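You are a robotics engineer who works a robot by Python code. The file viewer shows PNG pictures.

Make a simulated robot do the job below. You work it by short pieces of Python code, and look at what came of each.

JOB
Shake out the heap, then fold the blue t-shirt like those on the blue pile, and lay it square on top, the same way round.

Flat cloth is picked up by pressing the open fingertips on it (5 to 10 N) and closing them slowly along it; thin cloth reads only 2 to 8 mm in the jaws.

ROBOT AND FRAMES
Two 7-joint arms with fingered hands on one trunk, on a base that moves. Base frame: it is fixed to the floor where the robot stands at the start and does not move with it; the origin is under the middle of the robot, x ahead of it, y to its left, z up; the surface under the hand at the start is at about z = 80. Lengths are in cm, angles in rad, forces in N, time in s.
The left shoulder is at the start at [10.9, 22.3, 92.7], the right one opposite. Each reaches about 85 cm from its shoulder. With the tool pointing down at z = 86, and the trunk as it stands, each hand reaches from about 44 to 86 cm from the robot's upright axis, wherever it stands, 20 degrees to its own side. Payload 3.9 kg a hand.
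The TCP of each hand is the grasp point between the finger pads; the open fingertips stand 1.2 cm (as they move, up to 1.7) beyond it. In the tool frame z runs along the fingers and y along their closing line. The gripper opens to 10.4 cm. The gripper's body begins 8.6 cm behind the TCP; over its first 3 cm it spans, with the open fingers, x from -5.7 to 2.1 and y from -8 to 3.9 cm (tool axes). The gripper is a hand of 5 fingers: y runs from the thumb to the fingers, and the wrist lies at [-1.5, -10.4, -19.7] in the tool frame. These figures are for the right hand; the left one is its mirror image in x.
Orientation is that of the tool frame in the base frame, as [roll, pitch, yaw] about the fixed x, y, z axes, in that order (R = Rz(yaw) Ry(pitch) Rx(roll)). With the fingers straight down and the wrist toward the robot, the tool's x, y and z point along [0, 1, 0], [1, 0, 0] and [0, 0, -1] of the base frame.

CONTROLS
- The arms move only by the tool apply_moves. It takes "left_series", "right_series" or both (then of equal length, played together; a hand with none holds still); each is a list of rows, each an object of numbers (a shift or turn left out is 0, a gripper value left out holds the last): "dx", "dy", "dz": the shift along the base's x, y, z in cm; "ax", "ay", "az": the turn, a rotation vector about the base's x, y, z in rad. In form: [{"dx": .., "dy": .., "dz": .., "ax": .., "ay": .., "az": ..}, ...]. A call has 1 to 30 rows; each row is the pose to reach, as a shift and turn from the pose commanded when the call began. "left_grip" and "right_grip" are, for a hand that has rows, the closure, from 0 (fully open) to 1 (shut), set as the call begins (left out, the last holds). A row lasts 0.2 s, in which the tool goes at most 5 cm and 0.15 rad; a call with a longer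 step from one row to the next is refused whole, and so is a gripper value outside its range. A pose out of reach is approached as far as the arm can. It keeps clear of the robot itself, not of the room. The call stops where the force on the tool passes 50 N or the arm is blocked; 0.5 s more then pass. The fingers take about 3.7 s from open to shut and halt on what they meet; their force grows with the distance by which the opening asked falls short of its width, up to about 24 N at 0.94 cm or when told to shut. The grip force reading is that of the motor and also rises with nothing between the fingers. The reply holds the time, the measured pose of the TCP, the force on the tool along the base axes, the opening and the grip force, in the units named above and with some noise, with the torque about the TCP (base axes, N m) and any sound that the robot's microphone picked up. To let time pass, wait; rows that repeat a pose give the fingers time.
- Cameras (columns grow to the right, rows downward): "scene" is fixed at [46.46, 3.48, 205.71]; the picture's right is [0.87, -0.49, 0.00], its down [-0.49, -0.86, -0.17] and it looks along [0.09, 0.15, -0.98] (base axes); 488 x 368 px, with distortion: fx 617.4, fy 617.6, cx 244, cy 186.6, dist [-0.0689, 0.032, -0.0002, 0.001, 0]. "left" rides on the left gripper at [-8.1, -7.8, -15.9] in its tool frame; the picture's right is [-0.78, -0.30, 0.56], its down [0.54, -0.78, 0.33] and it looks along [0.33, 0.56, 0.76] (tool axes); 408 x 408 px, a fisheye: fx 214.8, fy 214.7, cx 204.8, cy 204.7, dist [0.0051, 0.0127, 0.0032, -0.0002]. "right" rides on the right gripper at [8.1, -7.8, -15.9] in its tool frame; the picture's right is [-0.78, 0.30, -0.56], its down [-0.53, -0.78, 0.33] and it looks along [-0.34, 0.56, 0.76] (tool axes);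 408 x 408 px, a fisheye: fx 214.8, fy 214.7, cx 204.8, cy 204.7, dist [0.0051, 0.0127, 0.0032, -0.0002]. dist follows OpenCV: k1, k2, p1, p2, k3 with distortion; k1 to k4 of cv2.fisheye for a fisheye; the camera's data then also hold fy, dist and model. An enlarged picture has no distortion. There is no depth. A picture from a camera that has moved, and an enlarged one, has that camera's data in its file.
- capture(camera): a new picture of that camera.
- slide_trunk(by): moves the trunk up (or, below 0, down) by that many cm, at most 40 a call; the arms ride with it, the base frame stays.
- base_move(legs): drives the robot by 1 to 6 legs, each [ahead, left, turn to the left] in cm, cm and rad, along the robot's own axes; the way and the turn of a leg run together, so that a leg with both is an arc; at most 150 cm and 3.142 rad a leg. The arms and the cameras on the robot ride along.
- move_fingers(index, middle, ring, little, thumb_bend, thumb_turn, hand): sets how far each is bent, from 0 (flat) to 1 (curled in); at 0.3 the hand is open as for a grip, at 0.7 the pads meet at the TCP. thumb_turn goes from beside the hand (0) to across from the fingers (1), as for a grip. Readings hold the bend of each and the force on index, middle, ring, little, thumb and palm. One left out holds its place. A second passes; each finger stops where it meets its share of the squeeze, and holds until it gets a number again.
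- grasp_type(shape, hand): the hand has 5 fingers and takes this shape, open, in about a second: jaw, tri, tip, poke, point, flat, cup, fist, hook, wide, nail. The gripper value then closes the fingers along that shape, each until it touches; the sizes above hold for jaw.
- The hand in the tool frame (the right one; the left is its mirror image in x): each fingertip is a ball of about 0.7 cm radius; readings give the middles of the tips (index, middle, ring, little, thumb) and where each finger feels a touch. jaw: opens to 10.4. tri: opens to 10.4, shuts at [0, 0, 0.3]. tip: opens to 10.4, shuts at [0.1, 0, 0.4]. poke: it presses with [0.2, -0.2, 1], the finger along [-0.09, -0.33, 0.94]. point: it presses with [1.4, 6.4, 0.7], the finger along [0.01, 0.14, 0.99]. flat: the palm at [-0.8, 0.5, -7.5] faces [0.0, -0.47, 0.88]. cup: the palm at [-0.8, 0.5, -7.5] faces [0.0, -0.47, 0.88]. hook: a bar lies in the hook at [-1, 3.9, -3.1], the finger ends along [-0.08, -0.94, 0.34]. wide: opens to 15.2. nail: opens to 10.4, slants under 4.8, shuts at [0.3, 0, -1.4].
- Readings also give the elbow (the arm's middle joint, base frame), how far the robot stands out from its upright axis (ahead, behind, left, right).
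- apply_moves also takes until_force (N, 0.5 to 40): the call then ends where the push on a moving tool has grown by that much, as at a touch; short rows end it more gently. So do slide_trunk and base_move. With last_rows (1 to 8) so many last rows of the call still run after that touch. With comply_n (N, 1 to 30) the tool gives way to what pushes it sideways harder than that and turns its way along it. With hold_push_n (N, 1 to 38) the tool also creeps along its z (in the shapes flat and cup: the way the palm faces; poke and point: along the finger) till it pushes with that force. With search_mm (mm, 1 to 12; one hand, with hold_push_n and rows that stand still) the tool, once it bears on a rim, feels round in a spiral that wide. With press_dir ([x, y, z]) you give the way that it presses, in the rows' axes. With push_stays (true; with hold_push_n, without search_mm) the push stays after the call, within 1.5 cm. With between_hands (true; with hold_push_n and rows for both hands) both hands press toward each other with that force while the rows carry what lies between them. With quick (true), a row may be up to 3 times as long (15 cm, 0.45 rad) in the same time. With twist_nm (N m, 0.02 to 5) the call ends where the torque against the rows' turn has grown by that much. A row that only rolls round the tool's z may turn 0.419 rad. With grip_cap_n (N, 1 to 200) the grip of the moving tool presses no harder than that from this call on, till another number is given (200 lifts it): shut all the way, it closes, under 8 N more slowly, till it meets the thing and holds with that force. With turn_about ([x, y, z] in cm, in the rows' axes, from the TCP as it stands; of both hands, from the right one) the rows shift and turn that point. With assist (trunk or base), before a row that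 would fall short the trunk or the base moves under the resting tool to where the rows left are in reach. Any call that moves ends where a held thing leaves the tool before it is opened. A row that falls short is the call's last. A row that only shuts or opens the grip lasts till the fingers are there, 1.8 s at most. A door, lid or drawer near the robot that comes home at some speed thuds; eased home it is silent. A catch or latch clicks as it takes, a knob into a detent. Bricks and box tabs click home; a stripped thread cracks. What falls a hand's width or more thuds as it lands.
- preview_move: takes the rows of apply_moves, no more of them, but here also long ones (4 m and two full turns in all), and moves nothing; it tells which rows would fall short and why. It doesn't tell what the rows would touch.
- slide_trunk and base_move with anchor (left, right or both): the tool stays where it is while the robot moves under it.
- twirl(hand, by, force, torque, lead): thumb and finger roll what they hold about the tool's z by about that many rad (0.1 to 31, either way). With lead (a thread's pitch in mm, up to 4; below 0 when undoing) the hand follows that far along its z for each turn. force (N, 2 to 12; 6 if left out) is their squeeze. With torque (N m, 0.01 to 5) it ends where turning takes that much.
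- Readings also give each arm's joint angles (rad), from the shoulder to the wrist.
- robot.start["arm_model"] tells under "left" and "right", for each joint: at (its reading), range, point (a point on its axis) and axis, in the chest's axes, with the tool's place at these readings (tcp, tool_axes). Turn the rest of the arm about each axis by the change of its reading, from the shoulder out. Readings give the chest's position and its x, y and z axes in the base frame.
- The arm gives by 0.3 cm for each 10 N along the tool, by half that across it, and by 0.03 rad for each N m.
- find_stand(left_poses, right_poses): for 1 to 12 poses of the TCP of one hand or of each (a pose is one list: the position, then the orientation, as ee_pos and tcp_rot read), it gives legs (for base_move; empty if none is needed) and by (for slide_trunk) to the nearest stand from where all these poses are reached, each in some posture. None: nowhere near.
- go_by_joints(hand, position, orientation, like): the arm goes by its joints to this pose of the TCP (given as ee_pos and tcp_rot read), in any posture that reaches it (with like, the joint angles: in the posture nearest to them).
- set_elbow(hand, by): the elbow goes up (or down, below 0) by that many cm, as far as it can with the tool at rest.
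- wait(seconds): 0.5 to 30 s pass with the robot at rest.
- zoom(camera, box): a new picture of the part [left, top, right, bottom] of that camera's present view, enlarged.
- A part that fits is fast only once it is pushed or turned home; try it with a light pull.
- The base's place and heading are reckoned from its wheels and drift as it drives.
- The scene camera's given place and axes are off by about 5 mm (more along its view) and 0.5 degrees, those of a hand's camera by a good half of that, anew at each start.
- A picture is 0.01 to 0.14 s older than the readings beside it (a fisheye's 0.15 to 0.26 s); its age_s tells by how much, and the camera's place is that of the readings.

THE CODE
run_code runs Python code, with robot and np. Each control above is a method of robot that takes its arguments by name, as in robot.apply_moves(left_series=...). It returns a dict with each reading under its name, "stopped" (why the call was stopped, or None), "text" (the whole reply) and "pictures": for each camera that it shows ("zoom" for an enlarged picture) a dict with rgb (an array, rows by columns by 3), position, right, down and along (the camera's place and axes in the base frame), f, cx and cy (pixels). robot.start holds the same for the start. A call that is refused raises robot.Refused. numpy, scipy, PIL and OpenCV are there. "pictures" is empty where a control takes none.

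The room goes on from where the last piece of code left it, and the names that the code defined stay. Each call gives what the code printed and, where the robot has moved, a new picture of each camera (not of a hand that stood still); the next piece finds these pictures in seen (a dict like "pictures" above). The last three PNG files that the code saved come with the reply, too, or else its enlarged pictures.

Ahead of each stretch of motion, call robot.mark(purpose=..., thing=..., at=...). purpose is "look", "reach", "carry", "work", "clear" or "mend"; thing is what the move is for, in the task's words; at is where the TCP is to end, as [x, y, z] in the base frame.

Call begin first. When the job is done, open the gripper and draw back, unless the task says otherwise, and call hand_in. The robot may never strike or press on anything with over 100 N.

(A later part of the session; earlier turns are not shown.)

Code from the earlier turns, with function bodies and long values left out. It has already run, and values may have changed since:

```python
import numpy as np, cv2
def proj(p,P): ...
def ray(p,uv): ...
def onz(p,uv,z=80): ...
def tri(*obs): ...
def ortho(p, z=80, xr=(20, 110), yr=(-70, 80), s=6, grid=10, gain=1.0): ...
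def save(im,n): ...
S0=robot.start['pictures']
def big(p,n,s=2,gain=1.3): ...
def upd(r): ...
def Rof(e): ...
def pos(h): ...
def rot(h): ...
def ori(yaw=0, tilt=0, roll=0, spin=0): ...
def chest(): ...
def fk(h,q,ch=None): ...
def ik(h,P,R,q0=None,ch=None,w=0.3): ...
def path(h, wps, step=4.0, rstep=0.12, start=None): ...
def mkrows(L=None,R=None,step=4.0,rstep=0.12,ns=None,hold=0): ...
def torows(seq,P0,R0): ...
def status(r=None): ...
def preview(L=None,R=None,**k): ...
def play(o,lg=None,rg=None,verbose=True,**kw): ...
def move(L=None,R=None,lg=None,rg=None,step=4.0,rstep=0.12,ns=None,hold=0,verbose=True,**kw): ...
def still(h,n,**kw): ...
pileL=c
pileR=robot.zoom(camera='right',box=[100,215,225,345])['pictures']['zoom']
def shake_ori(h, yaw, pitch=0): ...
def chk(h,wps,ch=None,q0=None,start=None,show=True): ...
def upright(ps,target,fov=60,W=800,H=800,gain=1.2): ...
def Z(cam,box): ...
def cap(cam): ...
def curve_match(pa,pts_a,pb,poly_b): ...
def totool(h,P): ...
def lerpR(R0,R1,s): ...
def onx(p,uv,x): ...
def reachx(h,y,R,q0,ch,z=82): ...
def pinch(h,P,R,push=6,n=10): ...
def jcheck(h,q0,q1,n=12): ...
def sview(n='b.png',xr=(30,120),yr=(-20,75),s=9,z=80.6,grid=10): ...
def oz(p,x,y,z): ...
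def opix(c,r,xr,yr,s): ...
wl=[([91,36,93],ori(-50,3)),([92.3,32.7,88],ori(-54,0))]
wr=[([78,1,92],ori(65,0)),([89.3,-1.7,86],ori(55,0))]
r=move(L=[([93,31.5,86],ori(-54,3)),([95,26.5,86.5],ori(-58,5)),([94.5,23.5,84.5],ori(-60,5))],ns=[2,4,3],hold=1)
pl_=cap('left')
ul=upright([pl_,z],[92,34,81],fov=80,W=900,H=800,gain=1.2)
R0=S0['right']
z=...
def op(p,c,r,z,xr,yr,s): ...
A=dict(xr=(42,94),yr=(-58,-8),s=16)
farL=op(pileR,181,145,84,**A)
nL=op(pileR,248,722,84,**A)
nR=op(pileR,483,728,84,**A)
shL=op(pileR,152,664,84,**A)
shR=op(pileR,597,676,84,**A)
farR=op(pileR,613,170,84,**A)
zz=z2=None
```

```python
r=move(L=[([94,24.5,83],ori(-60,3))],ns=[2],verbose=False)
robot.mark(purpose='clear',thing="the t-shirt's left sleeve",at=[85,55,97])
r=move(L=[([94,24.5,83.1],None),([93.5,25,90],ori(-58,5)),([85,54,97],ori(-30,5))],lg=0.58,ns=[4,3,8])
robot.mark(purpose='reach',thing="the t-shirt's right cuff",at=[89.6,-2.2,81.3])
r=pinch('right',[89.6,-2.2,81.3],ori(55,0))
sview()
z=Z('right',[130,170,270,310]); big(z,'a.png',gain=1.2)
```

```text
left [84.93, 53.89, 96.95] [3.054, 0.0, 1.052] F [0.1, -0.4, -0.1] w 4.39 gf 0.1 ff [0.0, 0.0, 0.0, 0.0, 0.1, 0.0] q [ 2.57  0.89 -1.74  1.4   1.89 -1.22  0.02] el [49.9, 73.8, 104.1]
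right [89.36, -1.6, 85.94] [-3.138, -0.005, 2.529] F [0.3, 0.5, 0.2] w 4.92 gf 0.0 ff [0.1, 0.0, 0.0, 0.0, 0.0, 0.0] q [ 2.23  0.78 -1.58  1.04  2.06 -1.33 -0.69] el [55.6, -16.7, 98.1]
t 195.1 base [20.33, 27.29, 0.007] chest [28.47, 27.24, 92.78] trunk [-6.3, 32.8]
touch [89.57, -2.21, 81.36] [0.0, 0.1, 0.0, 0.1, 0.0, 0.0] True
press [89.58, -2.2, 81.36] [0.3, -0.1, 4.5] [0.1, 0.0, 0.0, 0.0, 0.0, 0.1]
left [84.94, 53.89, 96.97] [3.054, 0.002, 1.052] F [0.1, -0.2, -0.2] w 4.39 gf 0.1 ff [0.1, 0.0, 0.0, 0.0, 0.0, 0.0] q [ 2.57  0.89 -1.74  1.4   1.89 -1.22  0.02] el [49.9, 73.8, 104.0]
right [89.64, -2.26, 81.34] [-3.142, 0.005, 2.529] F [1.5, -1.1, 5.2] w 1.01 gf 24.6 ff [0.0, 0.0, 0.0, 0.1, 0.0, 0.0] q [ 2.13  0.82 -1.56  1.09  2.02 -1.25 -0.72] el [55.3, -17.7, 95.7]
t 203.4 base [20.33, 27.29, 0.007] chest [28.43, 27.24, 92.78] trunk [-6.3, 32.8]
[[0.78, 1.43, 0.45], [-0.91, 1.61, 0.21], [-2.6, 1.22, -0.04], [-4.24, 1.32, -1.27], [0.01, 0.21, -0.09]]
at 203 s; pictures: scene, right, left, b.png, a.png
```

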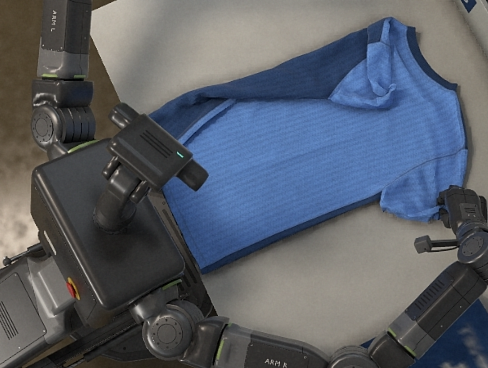

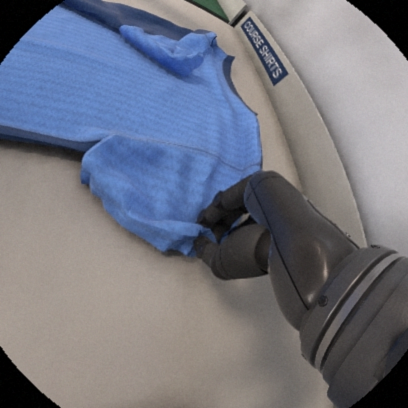

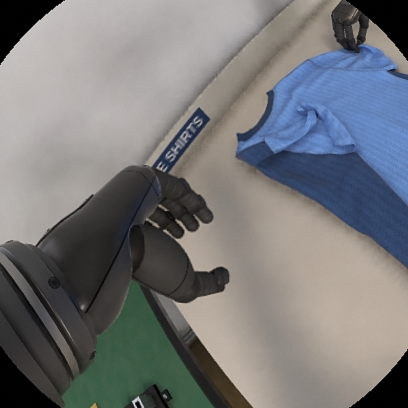

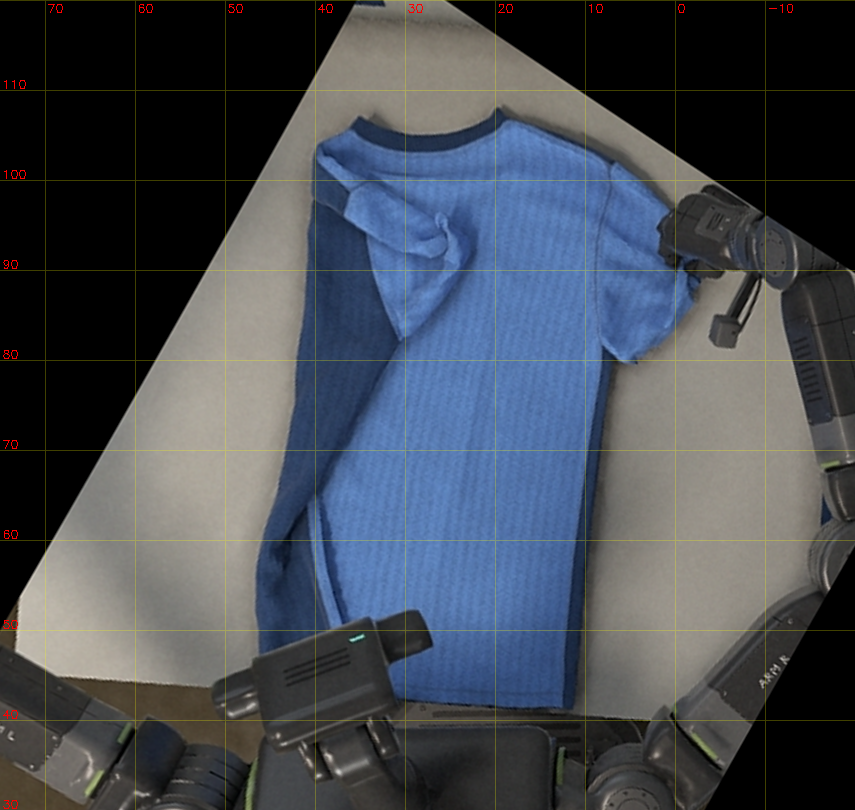

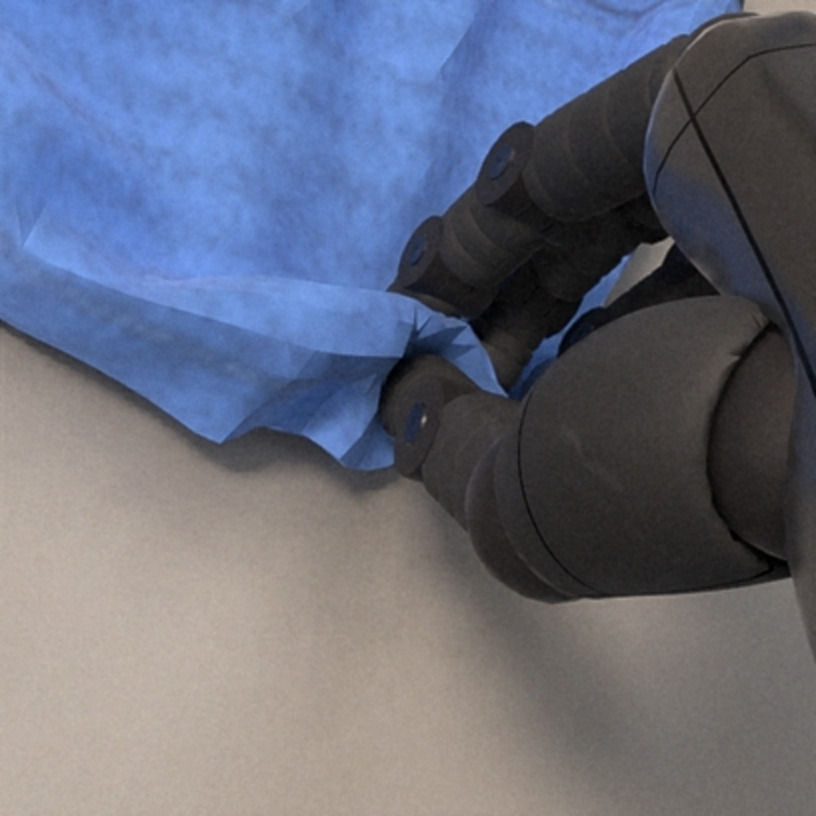

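```python
robot.mark(purpose='work',thing="the t-shirt: fold its right sleeve in",at=[94,27,84.5])
wr=[([90.3,-1,84.5],ori(56,2)),([92.3,13.5,95.3],ori(62,8)),([93.5,22,89],ori(66,5)),([94,26,85.5],ori(68,3))]
chk('right',wr)
r=move(R=wr,ns=[2,7,4,3],hold=2)
sview()
z=Z('right',[30,190,320,408])
pr=cap('right');ur=upright([pr,z],[90,18,81],fov=90,W=900,H=800,gain=1.3); save(ur['rgb'],'a.png')
```

```text
right 0 q [ 2.16  0.77 -1.53  1.01  2.05 -1.29 -0.74] err 0.0 0.0 elbow [ 56. -16.  97.] wrist [ 85. -11. 104.]
right 1 q [ 2.29  0.43 -1.47  0.77  2.11 -1.34 -0.67] err 0.0 0.0 elbow [ 61.  -7. 102.] wrist [ 87.   1. 113.]
right 2 q [ 2.2   0.25 -1.5   0.7   2.08 -1.26 -0.69] err 0.0 0.0 elbow [ 63.  -1. 100.] wrist [ 90.  10. 108.]
right 3 q [ 2.16  0.12 -1.52  0.59  2.07 -1.25 -0.73] err 0.0 0.0 elbow [64.  3. 98.] wrist [ 91.  15. 105.]
left [84.94, 54.0, 96.95] [3.054, 0.002, 1.052] F [0.0, -0.3, 0.0] w 4.39 gf 0.0 ff [0.0, 0.0, 0.0, 0.0, 0.0, 0.0] q [ 2.57  0.89 -1.74  1.4   1.89 -1.22  0.02] el [49.8, 73.9, 104.2]
right [94.02, 26.03, 85.23] [3.093, 0.002, 2.761] F [0.1, 0.3, 0.5] w 0.99 gf 24.0 ff [0.0, 0.0, 0.0, 0.1, 0.1, 0.0] q [ 2.14  0.14 -1.47  0.63  2.02 -1.25 -0.71] el [63.9, 2.4, 97.9]
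t 207.9 base [20.33, 27.29, 0.007] chest [28.44, 27.35, 92.91] trunk [-6.3, 32.8]
at 208 s; pictures: scene, right, b.png, a.png
```

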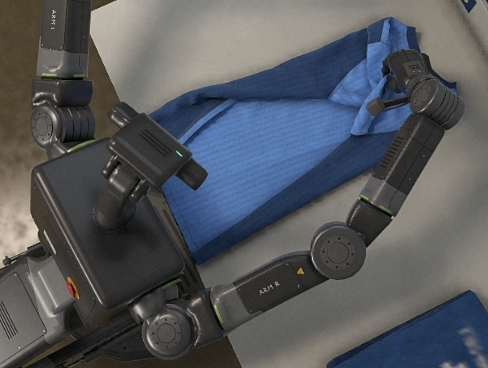

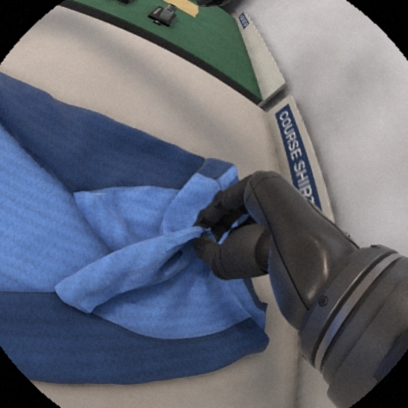

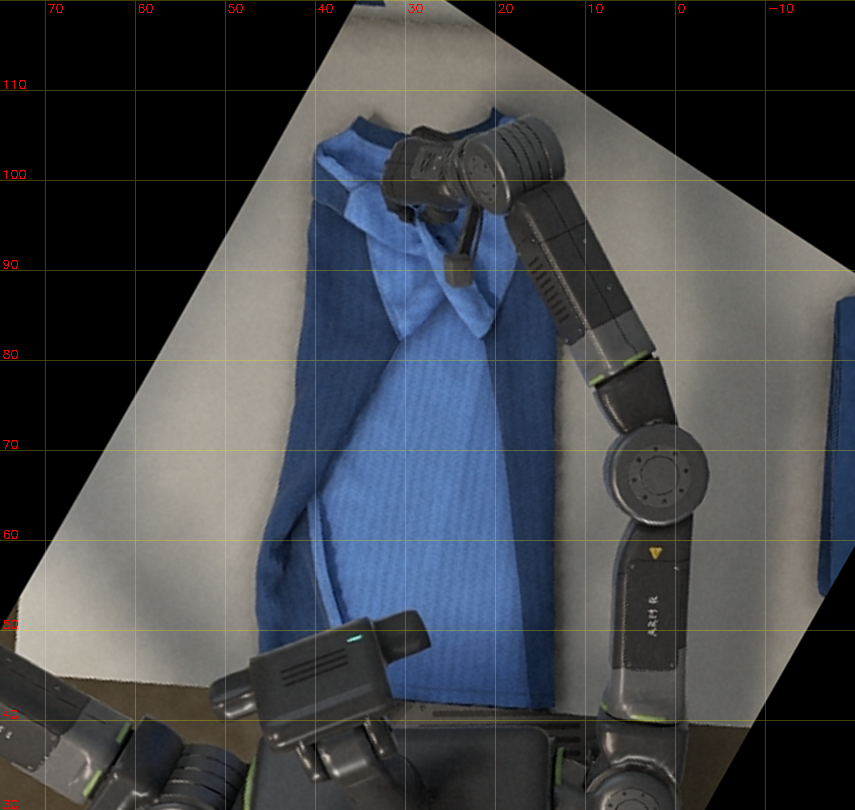

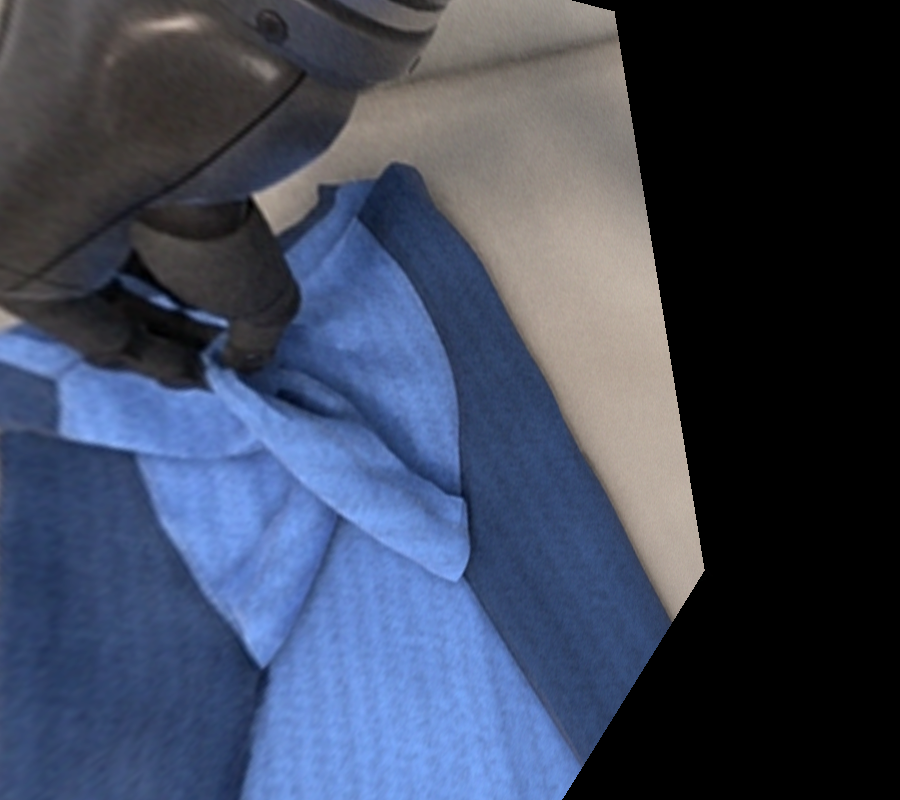

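```python
print(onz(ur,[(400,163),(430,200),(480,260),(540,370),(590,460),(668,615)],81))
r=move(R=[([93.5,29.3,85],ori(68,3))],ns=[3],hold=2)
sview()
z=Z('right',[30,190,320,408])
pr=cap('right');ur=upright([pr,z],[90,18,81],fov=90,W=900,H=800,gain=1.3); save(ortho(ur,z=81,xr=(70,110),yr=(5,45),s=20,grid=2),'a.png')
```

```text
[[107.11  14.07  81.  ]
 [103.23  13.51  81.  ]
 [ 97.57  12.62  81.  ]
 [ 89.59  12.82  81.  ]
 [ 84.21  12.92  81.  ]
 [ 76.87  13.37  81.  ]]
left [84.94, 54.01, 96.96] [3.053, 0.002, 1.054] F [0.1, -0.3, -0.1] w 4.39 gf 0.0 ff [0.0, 0.1, 0.1, 0.1, 0.0, 0.0] q [ 2.57  0.89 -1.74  1.4   1.89 -1.22  0.02] el [49.8, 73.8, 104.1]
right [93.45, 29.3, 85.01] [3.086, 0.0, 2.761] F [0.1, -0.1, 0.4] w 0.99 gf 24.0 ff [0.0, 0.0, 0.1, 0.1, 0.1, 0.1] q [ 2.15  0.09 -1.52  0.64  2.05 -1.21 -0.67] el [64.0, 3.9, 98.1]
t 209.1 base [20.33, 27.29, 0.007] chest [28.49, 27.37, 92.82] trunk [-6.3, 32.8]
at 212 s; pictures: scene, right, b.png, a.png
```

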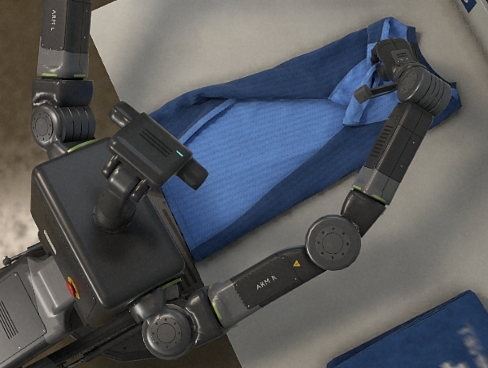

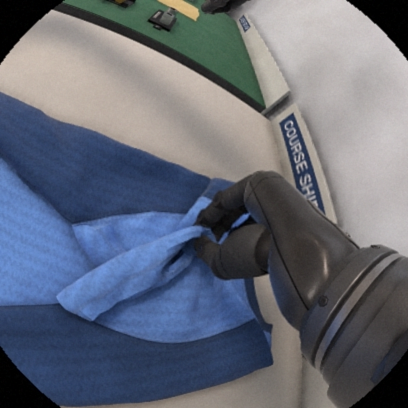

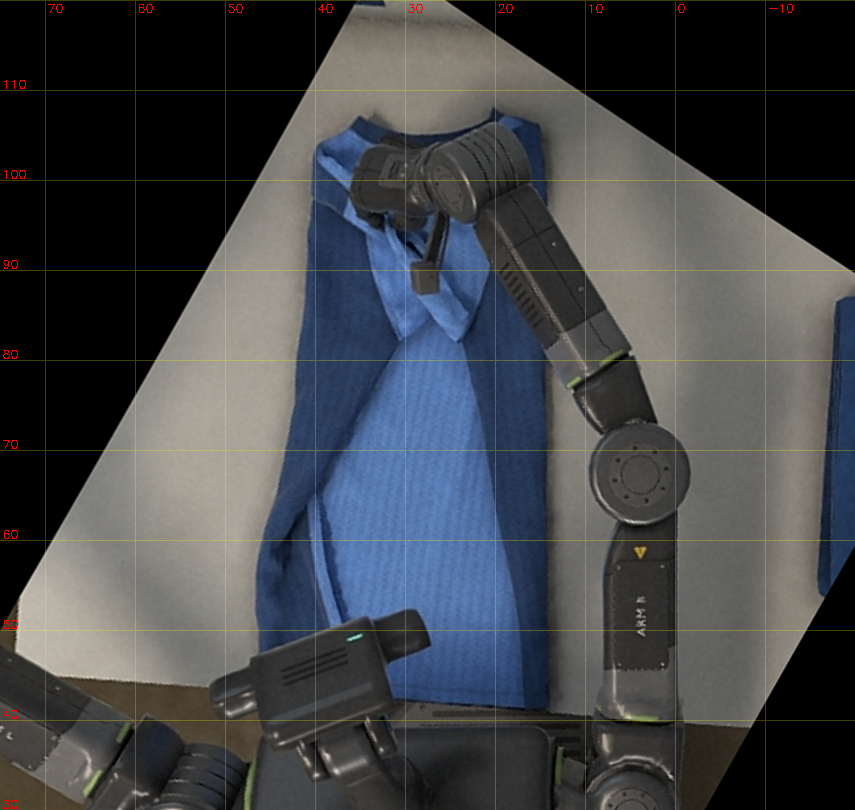

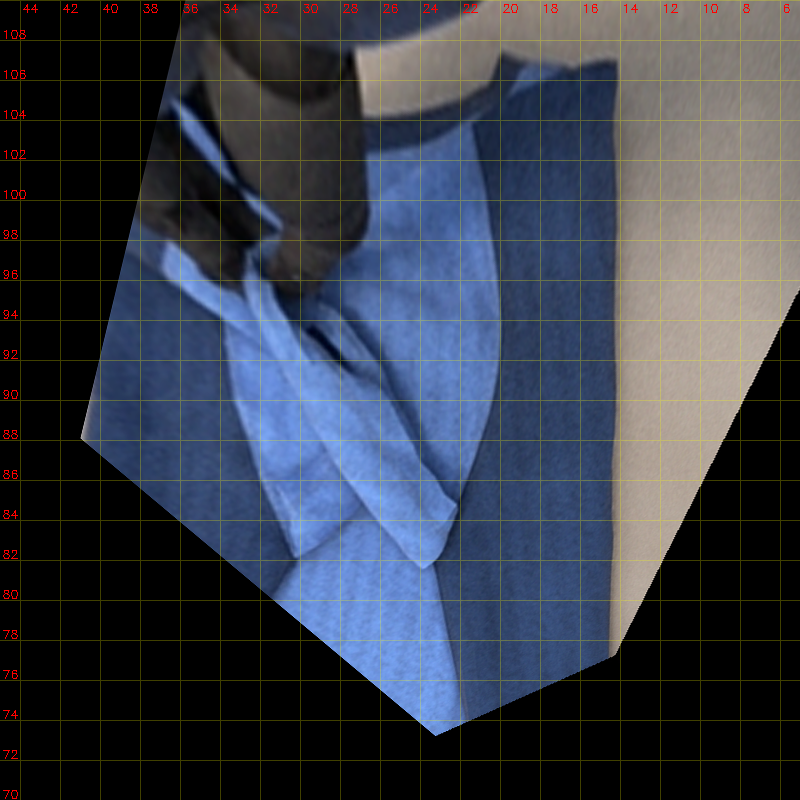

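```python
r=move(R=[([93.2,29.5,84.2],ori(68,0))],ns=[2],verbose=False)
robot.mark(purpose='reach',thing="the t-shirt's right hem corner",at=[44.5,17.5,82])
r=move(R=[([93.2,29.5,84.3],None),([92.5,29,91],ori(68,5)),([70,16,94],ori(85,0))],rg=0.6,ns=[4,3,7])
r=upd(robot.base_move(legs=[[-8,0,0]])); status(r)
wr=[([45,17,88],ori(100,0))]
chk('right',wr+[([44.3,17.3,81.5],None),([43,28.5,83],None)])
r=move(R=wr,ns=[6])
sview()
z=Z('right',[90,150,270,330])
pr=cap('right');ur=upright([pr,z],[45,17,81],fov=50,W=900,H=800,gain=1.3); save(ur['rgb'],'a.png')
```

```text
left [84.94, 53.95, 96.96] [3.054, 0.002, 1.052] F [0.3, -0.2, -0.1] w 4.39 gf 0.1 ff [0.1, 0.1, 0.1, 0.0, 0.1, 0.0] q [ 2.57  0.89 -1.74  1.4   1.89 -1.22  0.02] el [49.9, 73.8, 104.1]
right [69.91, 15.97, 93.97] [3.138, -0.002, 3.054] F [0.2, 0.2, 0.2] w 4.12 gf 0.1 ff [0.0, 0.0, 0.1, 0.1, 0.0, 0.0] q [ 2.37  0.8  -1.41  1.71  2.23 -1.38 -0.44] el [54.0, -17.1, 101.5]
t 221.8 base [20.32, 27.29, 0.007] chest [28.41, 27.28, 92.82] trunk [-6.3, 32.8]
left [76.97, 53.91, 96.87] [3.054, 0.002, 1.052] F [0.2, -0.3, 0.0] w 4.39 gf 0.0 ff [0.1, 0.1, 0.0, 0.0, 0.0, 0.0] q [ 2.57  0.89 -1.74  1.4   1.89 -1.22  0.02] el [41.9, 73.8, 104.0]
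right [61.96, 15.9, 93.94] [3.138, -0.002, 3.054] F [0.3, 0.6, 0.0] w 4.12 gf 0.1 ff [0.0, 0.1, 0.0, 0.1, 0.1, 0.1] q [ 2.36  0.8  -1.41  1.71  2.23 -1.38 -0.44] el [45.9, -17.1, 101.5]
t 223.5 base [12.37, 26.58, 0.003] chest [20.38, 27.27, 92.81] trunk [-6.3, 32.8]
right 0 q [ 2.34  0.99 -1.34  2.3   2.33 -1.21 -0.35] err 0.0 0.0 elbow [ 42. -21.  99.] wrist [ 48.   7. 108.]
right 1 q [ 2.22  1.03 -1.44  2.43  2.15 -1.08 -0.35] err 0.0 0.0 elbow [ 42. -22.  97.] wrist [ 48.   7. 101.]
right 2 q [ 2.33  0.59 -1.48  2.33  1.99 -0.92  0.02] err 0.0 0.0 elbow [ 50. -12. 102.] wrist [ 46.  18. 103.]
left [76.9, 53.89, 96.91] [3.054, 0.002, 1.052] F [0.4, -0.3, -0.2] w 4.39 gf 0.1 ff [0.0, 0.1, 0.0, 0.0, 0.0, 0.0] q [ 2.57  0.89 -1.74  1.4   1.89 -1.22  0.02] el [41.9, 73.8, 104.1]
right [44.93, 17.0, 88.03] [3.14, 0.0, -2.971] F [0.3, 0.4, 0.2] w 4.12 gf 0.0 ff [0.0, 0.1, 0.0, 0.0, 0.0, 0.1] q [ 2.34  1.   -1.33  2.31  2.33 -1.21 -0.34] el [41.6, -21.5, 99.2]
t 225.3 base [12.37, 26.58, 0.003] chest [20.29, 27.26, 92.84] trunk [-6.3, 32.8]
at 225 s; pictures: scene, right, left, b.png, a.png
```

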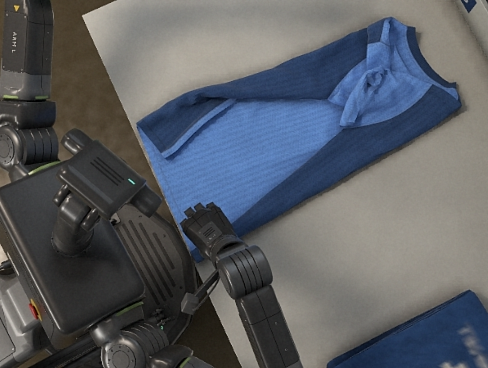

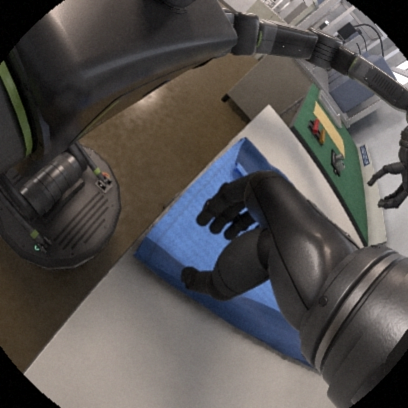

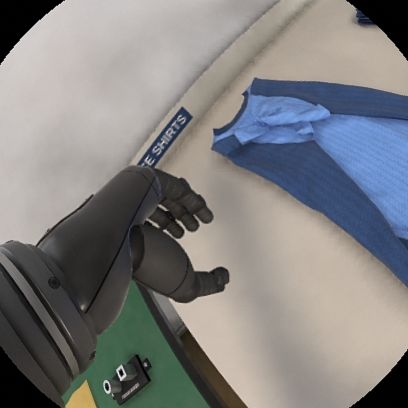

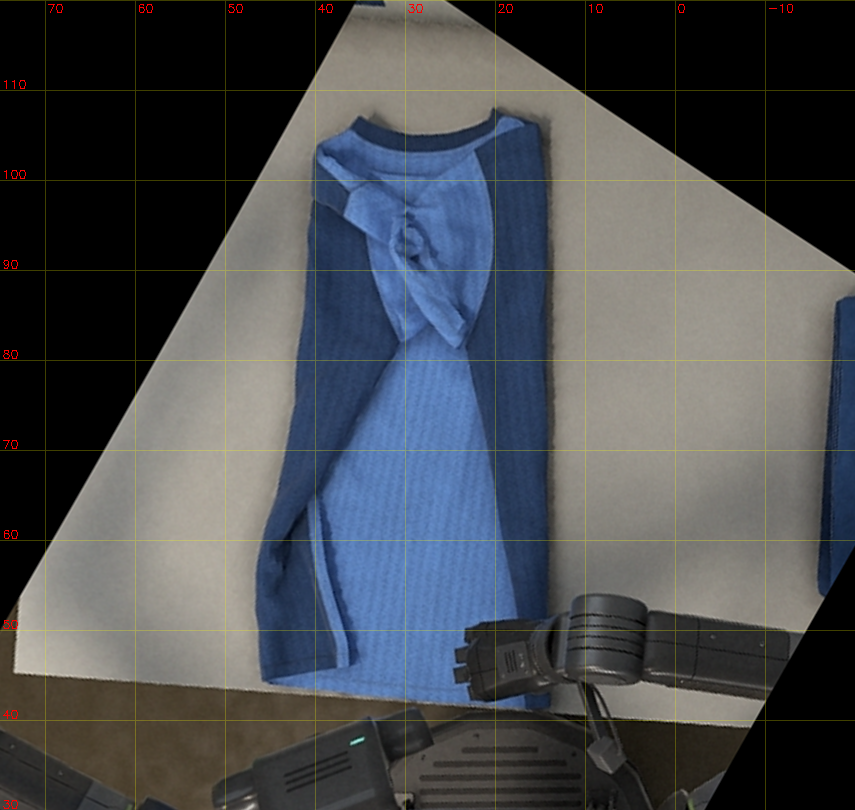

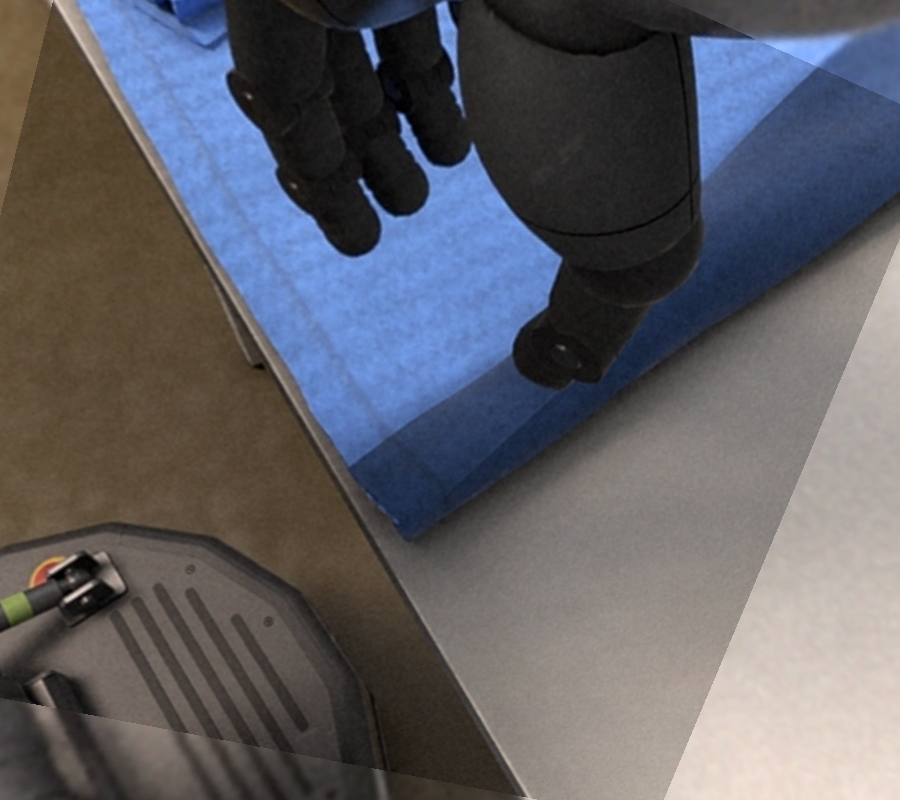

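```python
b=Z('scene',[172,222,240,275]); big(b,'b.png',gain=1.6)
z=Z('right',[115,215,183,283]); ur2=upright([pr,z],[42,16,80.7],fov=20,W=900,H=800,gain=2.0); save(ur2['rgb'],'a.png')
```

```text
at 225 s; pictures: b.png, a.png
```

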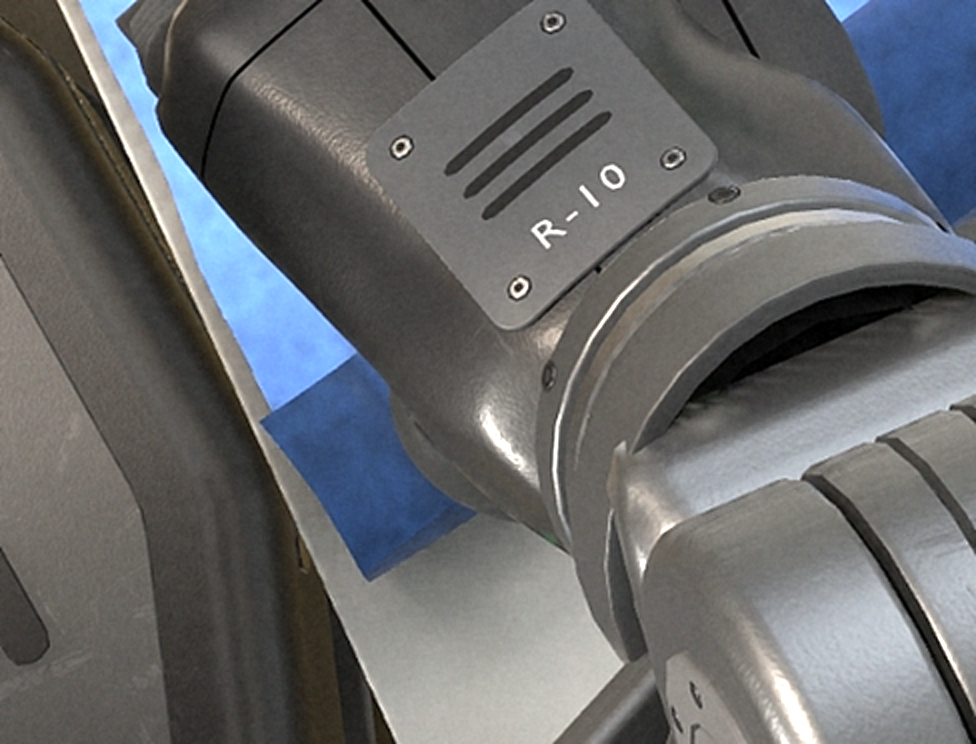

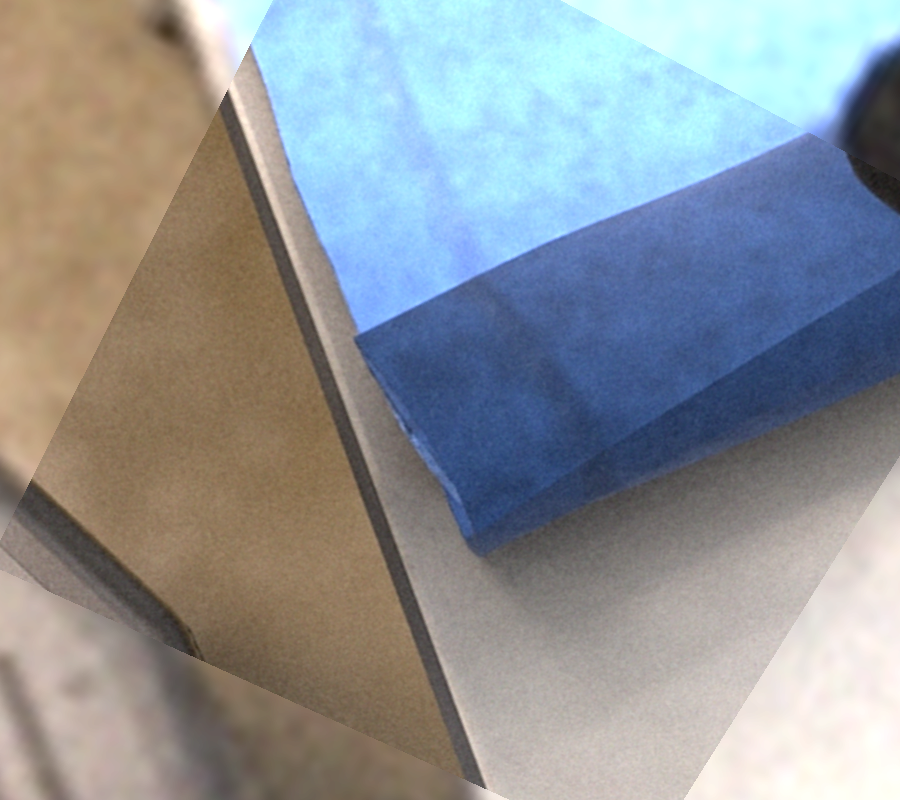

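```python
hh=lambda u,v:(u/2-.25,v/2-.25)
print('flap corner',tri((b,hh(261,421)),(ur2,(355,338))))
print('fold top',tri((b,hh(362,572)),(ur2,(470,540))), 'fold low',tri((b,hh(369,581)),(ur2,(483,555))))
print('flap edge at stitch',curve_match(ur2,[(470,280),(550,242)],b,np.array([(261,421),(310,385),(355,355)])/2))
```

```text
flap corner (array([41.23, 16.43, 82.27]), [0.11, 0.11])
fold top (array([41.42, 13.91, 82.2 ]), [0.16, 0.16]) fold low (array([41.46, 13.74, 82.14]), [0.14, 0.14])
flap edge at stitch [(array([42.44, 16.46, 82.59]), [0.0, 0.0]), (array([43.09, 16.31, 83.33]), [0.16, 0.16])]
at 225 s; pictures: none, as the robot has not moved
```

```python
Rb=ori(95,0)
r=move(R=[([44.3,17.1,84.5],Rb)],rg=0.73,ns=[4],verbose=False)
r=pinch('right',[44.3,17.1,81.5],Rb,push=4,n=7)
z=Z('right',[130,180,260,310]); big(z,'a.png',gain=1.5)
```

```text
touch [44.27, 17.07, 81.47] [0.1, 0.1, 0.0, 0.0, 0.0, 0.0] True
press [44.31, 17.11, 81.45] [0.2, 0.7, 3.5] [0.0, 0.0, 0.0, 0.1, 0.1, 0.0]
left [76.87, 53.88, 96.92] [3.054, 0.002, 1.052] F [0.1, -0.4, -0.2] w 4.39 gf 0.1 ff [0.0, 0.0, 0.2, 0.0, 0.1, 0.0] q [ 2.56  0.89 -1.74  1.4   1.89 -1.21  0.02] el [41.8, 73.8, 104.1]
right [44.3, 17.06, 81.49] [3.136, -0.003, -3.06] F [0.1, -0.6, 4.6] w 0.0 gf 24.3 ff [0.0, 0.1, 0.1, 0.0, 0.0, 0.0] q [ 2.22  1.06 -1.43  2.46  2.1  -1.06 -0.25] el [40.6, -22.7, 96.7]
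t 232.4 base [12.37, 26.58, 0.003] chest [20.18, 27.25, 92.98] trunk [-6.5, 32.7]
[[0.53, 0.12, 0.43], [-1.22, -0.19, 0.37], [-2.77, -0.14, 0.11], [-4.29, 0.19, -1.19], [0.09, -1.24, 0.34]]
at 232 s; pictures: scene, right, a.png
```

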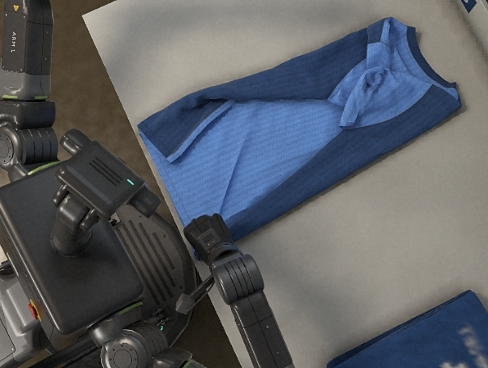

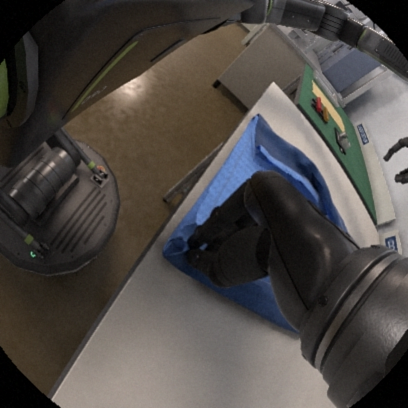

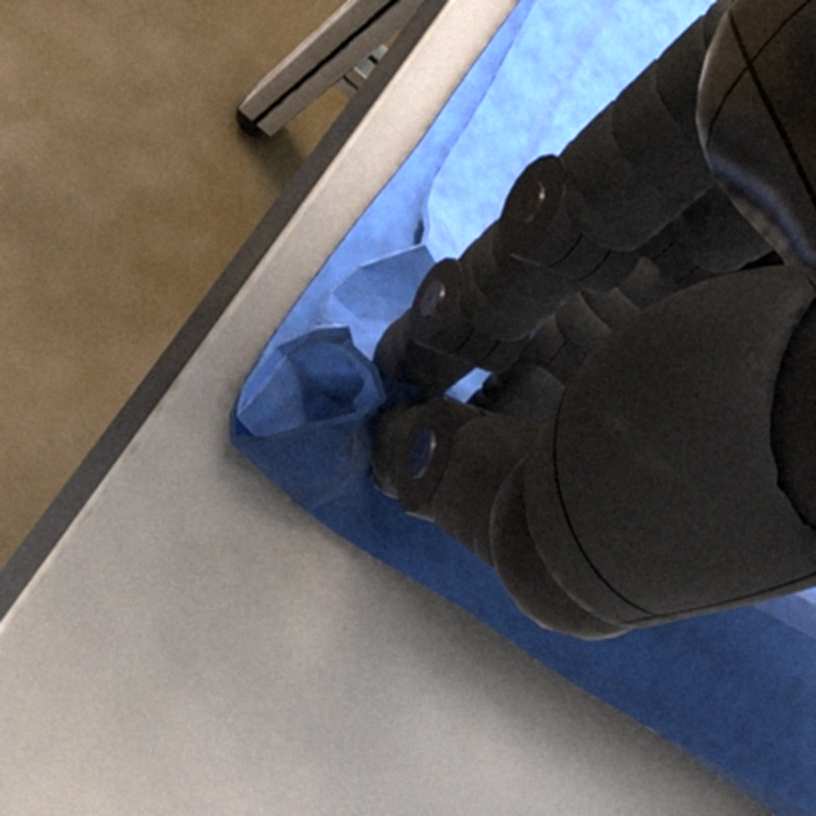

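```python
robot.mark(purpose='work',thing="the t-shirt: fold its right side in (hem)",at=[44,26,83])
wr=[([44.3,17.3,83.5],Rb),([44.3,20.3,86.3],None),([44.2,24.5,84.2],None)]
r=move(R=wr,ns=[2,3,4],hold=2)
sview()
z=Z('right',[100,150,290,340]); big(z,'a.png',gain=1.5)
```

```text
left [76.87, 53.9, 96.92] [3.054, 0.002, 1.052] F [0.0, -0.5, -0.1] w 4.39 gf 0.0 ff [0.0, 0.0, 0.1, 0.0, 0.0, 0.0] q [ 2.57  0.89 -1.74  1.4   1.89 -1.21  0.02] el [41.8, 73.8, 104.1]
right [44.2, 24.57, 84.03] [-3.14, 0.002, -3.051] F [0.6, 0.2, 0.1] w 0.0 gf 24.0 ff [0.0, 0.1, 0.1, 0.0, 0.0, 0.0] q [ 2.33  0.75 -1.44  2.38  2.04 -0.99  0.  ] el [47.2, -15.9, 101.1]
t 234.8 base [12.37, 26.58, 0.003] chest [20.27, 27.29, 92.9] trunk [-6.5, 32.7]
at 235 s; pictures: scene, right, b.png, a.png
```

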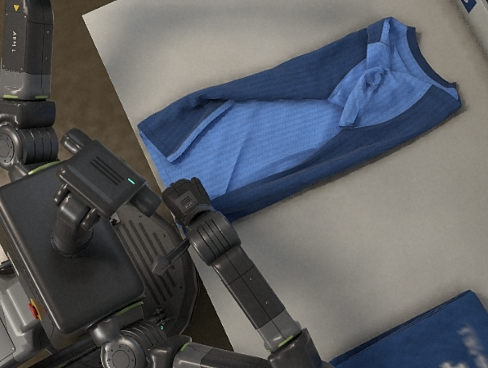

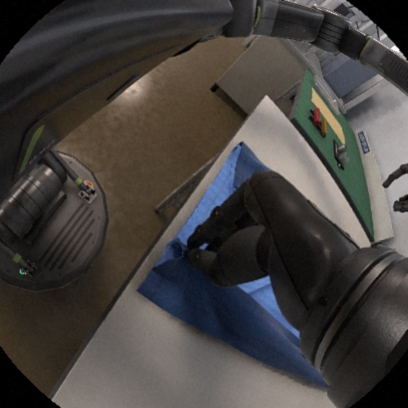

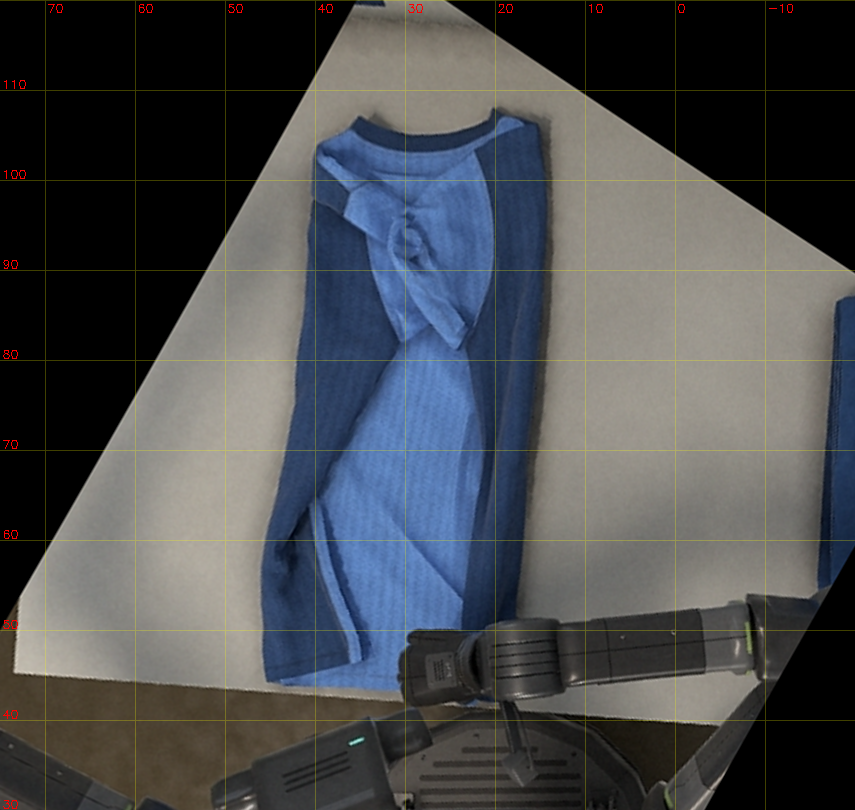

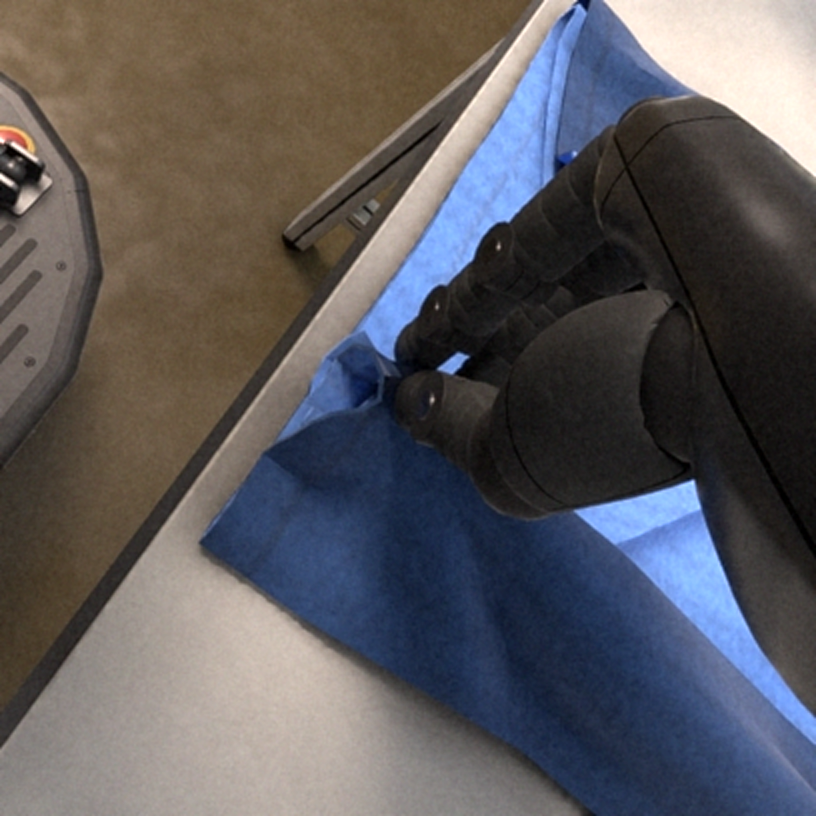

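```python
r=move(R=[([43.8,27.3,82.7],Rb)],ns=[4],verbose=False)
robot.mark(purpose='clear',thing="the t-shirt's right hem",at=[62,6,95])
r=move(R=[([43.8,27.3,82.8],None),([44.5,27,88],None),([64,6,95],ori(55,0))],rg=0.62,ns=[3,3,8])
sview()
pl_=cap('left'); z=Z('left',[200,50,408,300]); big(z,'a.png',gain=1.2)
```

```text
left [76.89, 53.86, 96.9] [3.054, 0.002, 1.052] F [0.1, -0.3, -0.2] w 4.39 gf 0.0 ff [0.0, 0.0, 0.0, 0.0, 0.0, 0.1] q [ 2.56  0.89 -1.74  1.4   1.89 -1.21  0.02] el [41.8, 73.8, 104.2]
right [64.07, 5.89, 94.96] [3.135, -0.002, 2.529] F [-0.1, 0.4, 0.2] w 4.01 gf 0.0 ff [0.0, 0.0, 0.0, 0.0, 0.1, 0.0] q [ 2.44  1.04 -1.45  1.77  2.03 -1.39 -0.11] el [39.7, -22.3, 100.5]
t 240.9 base [12.37, 26.58, 0.003] chest [20.22, 27.23, 93.03] trunk [-6.5, 32.7]
at 241 s; pictures: scene, right, b.png, a.png
```

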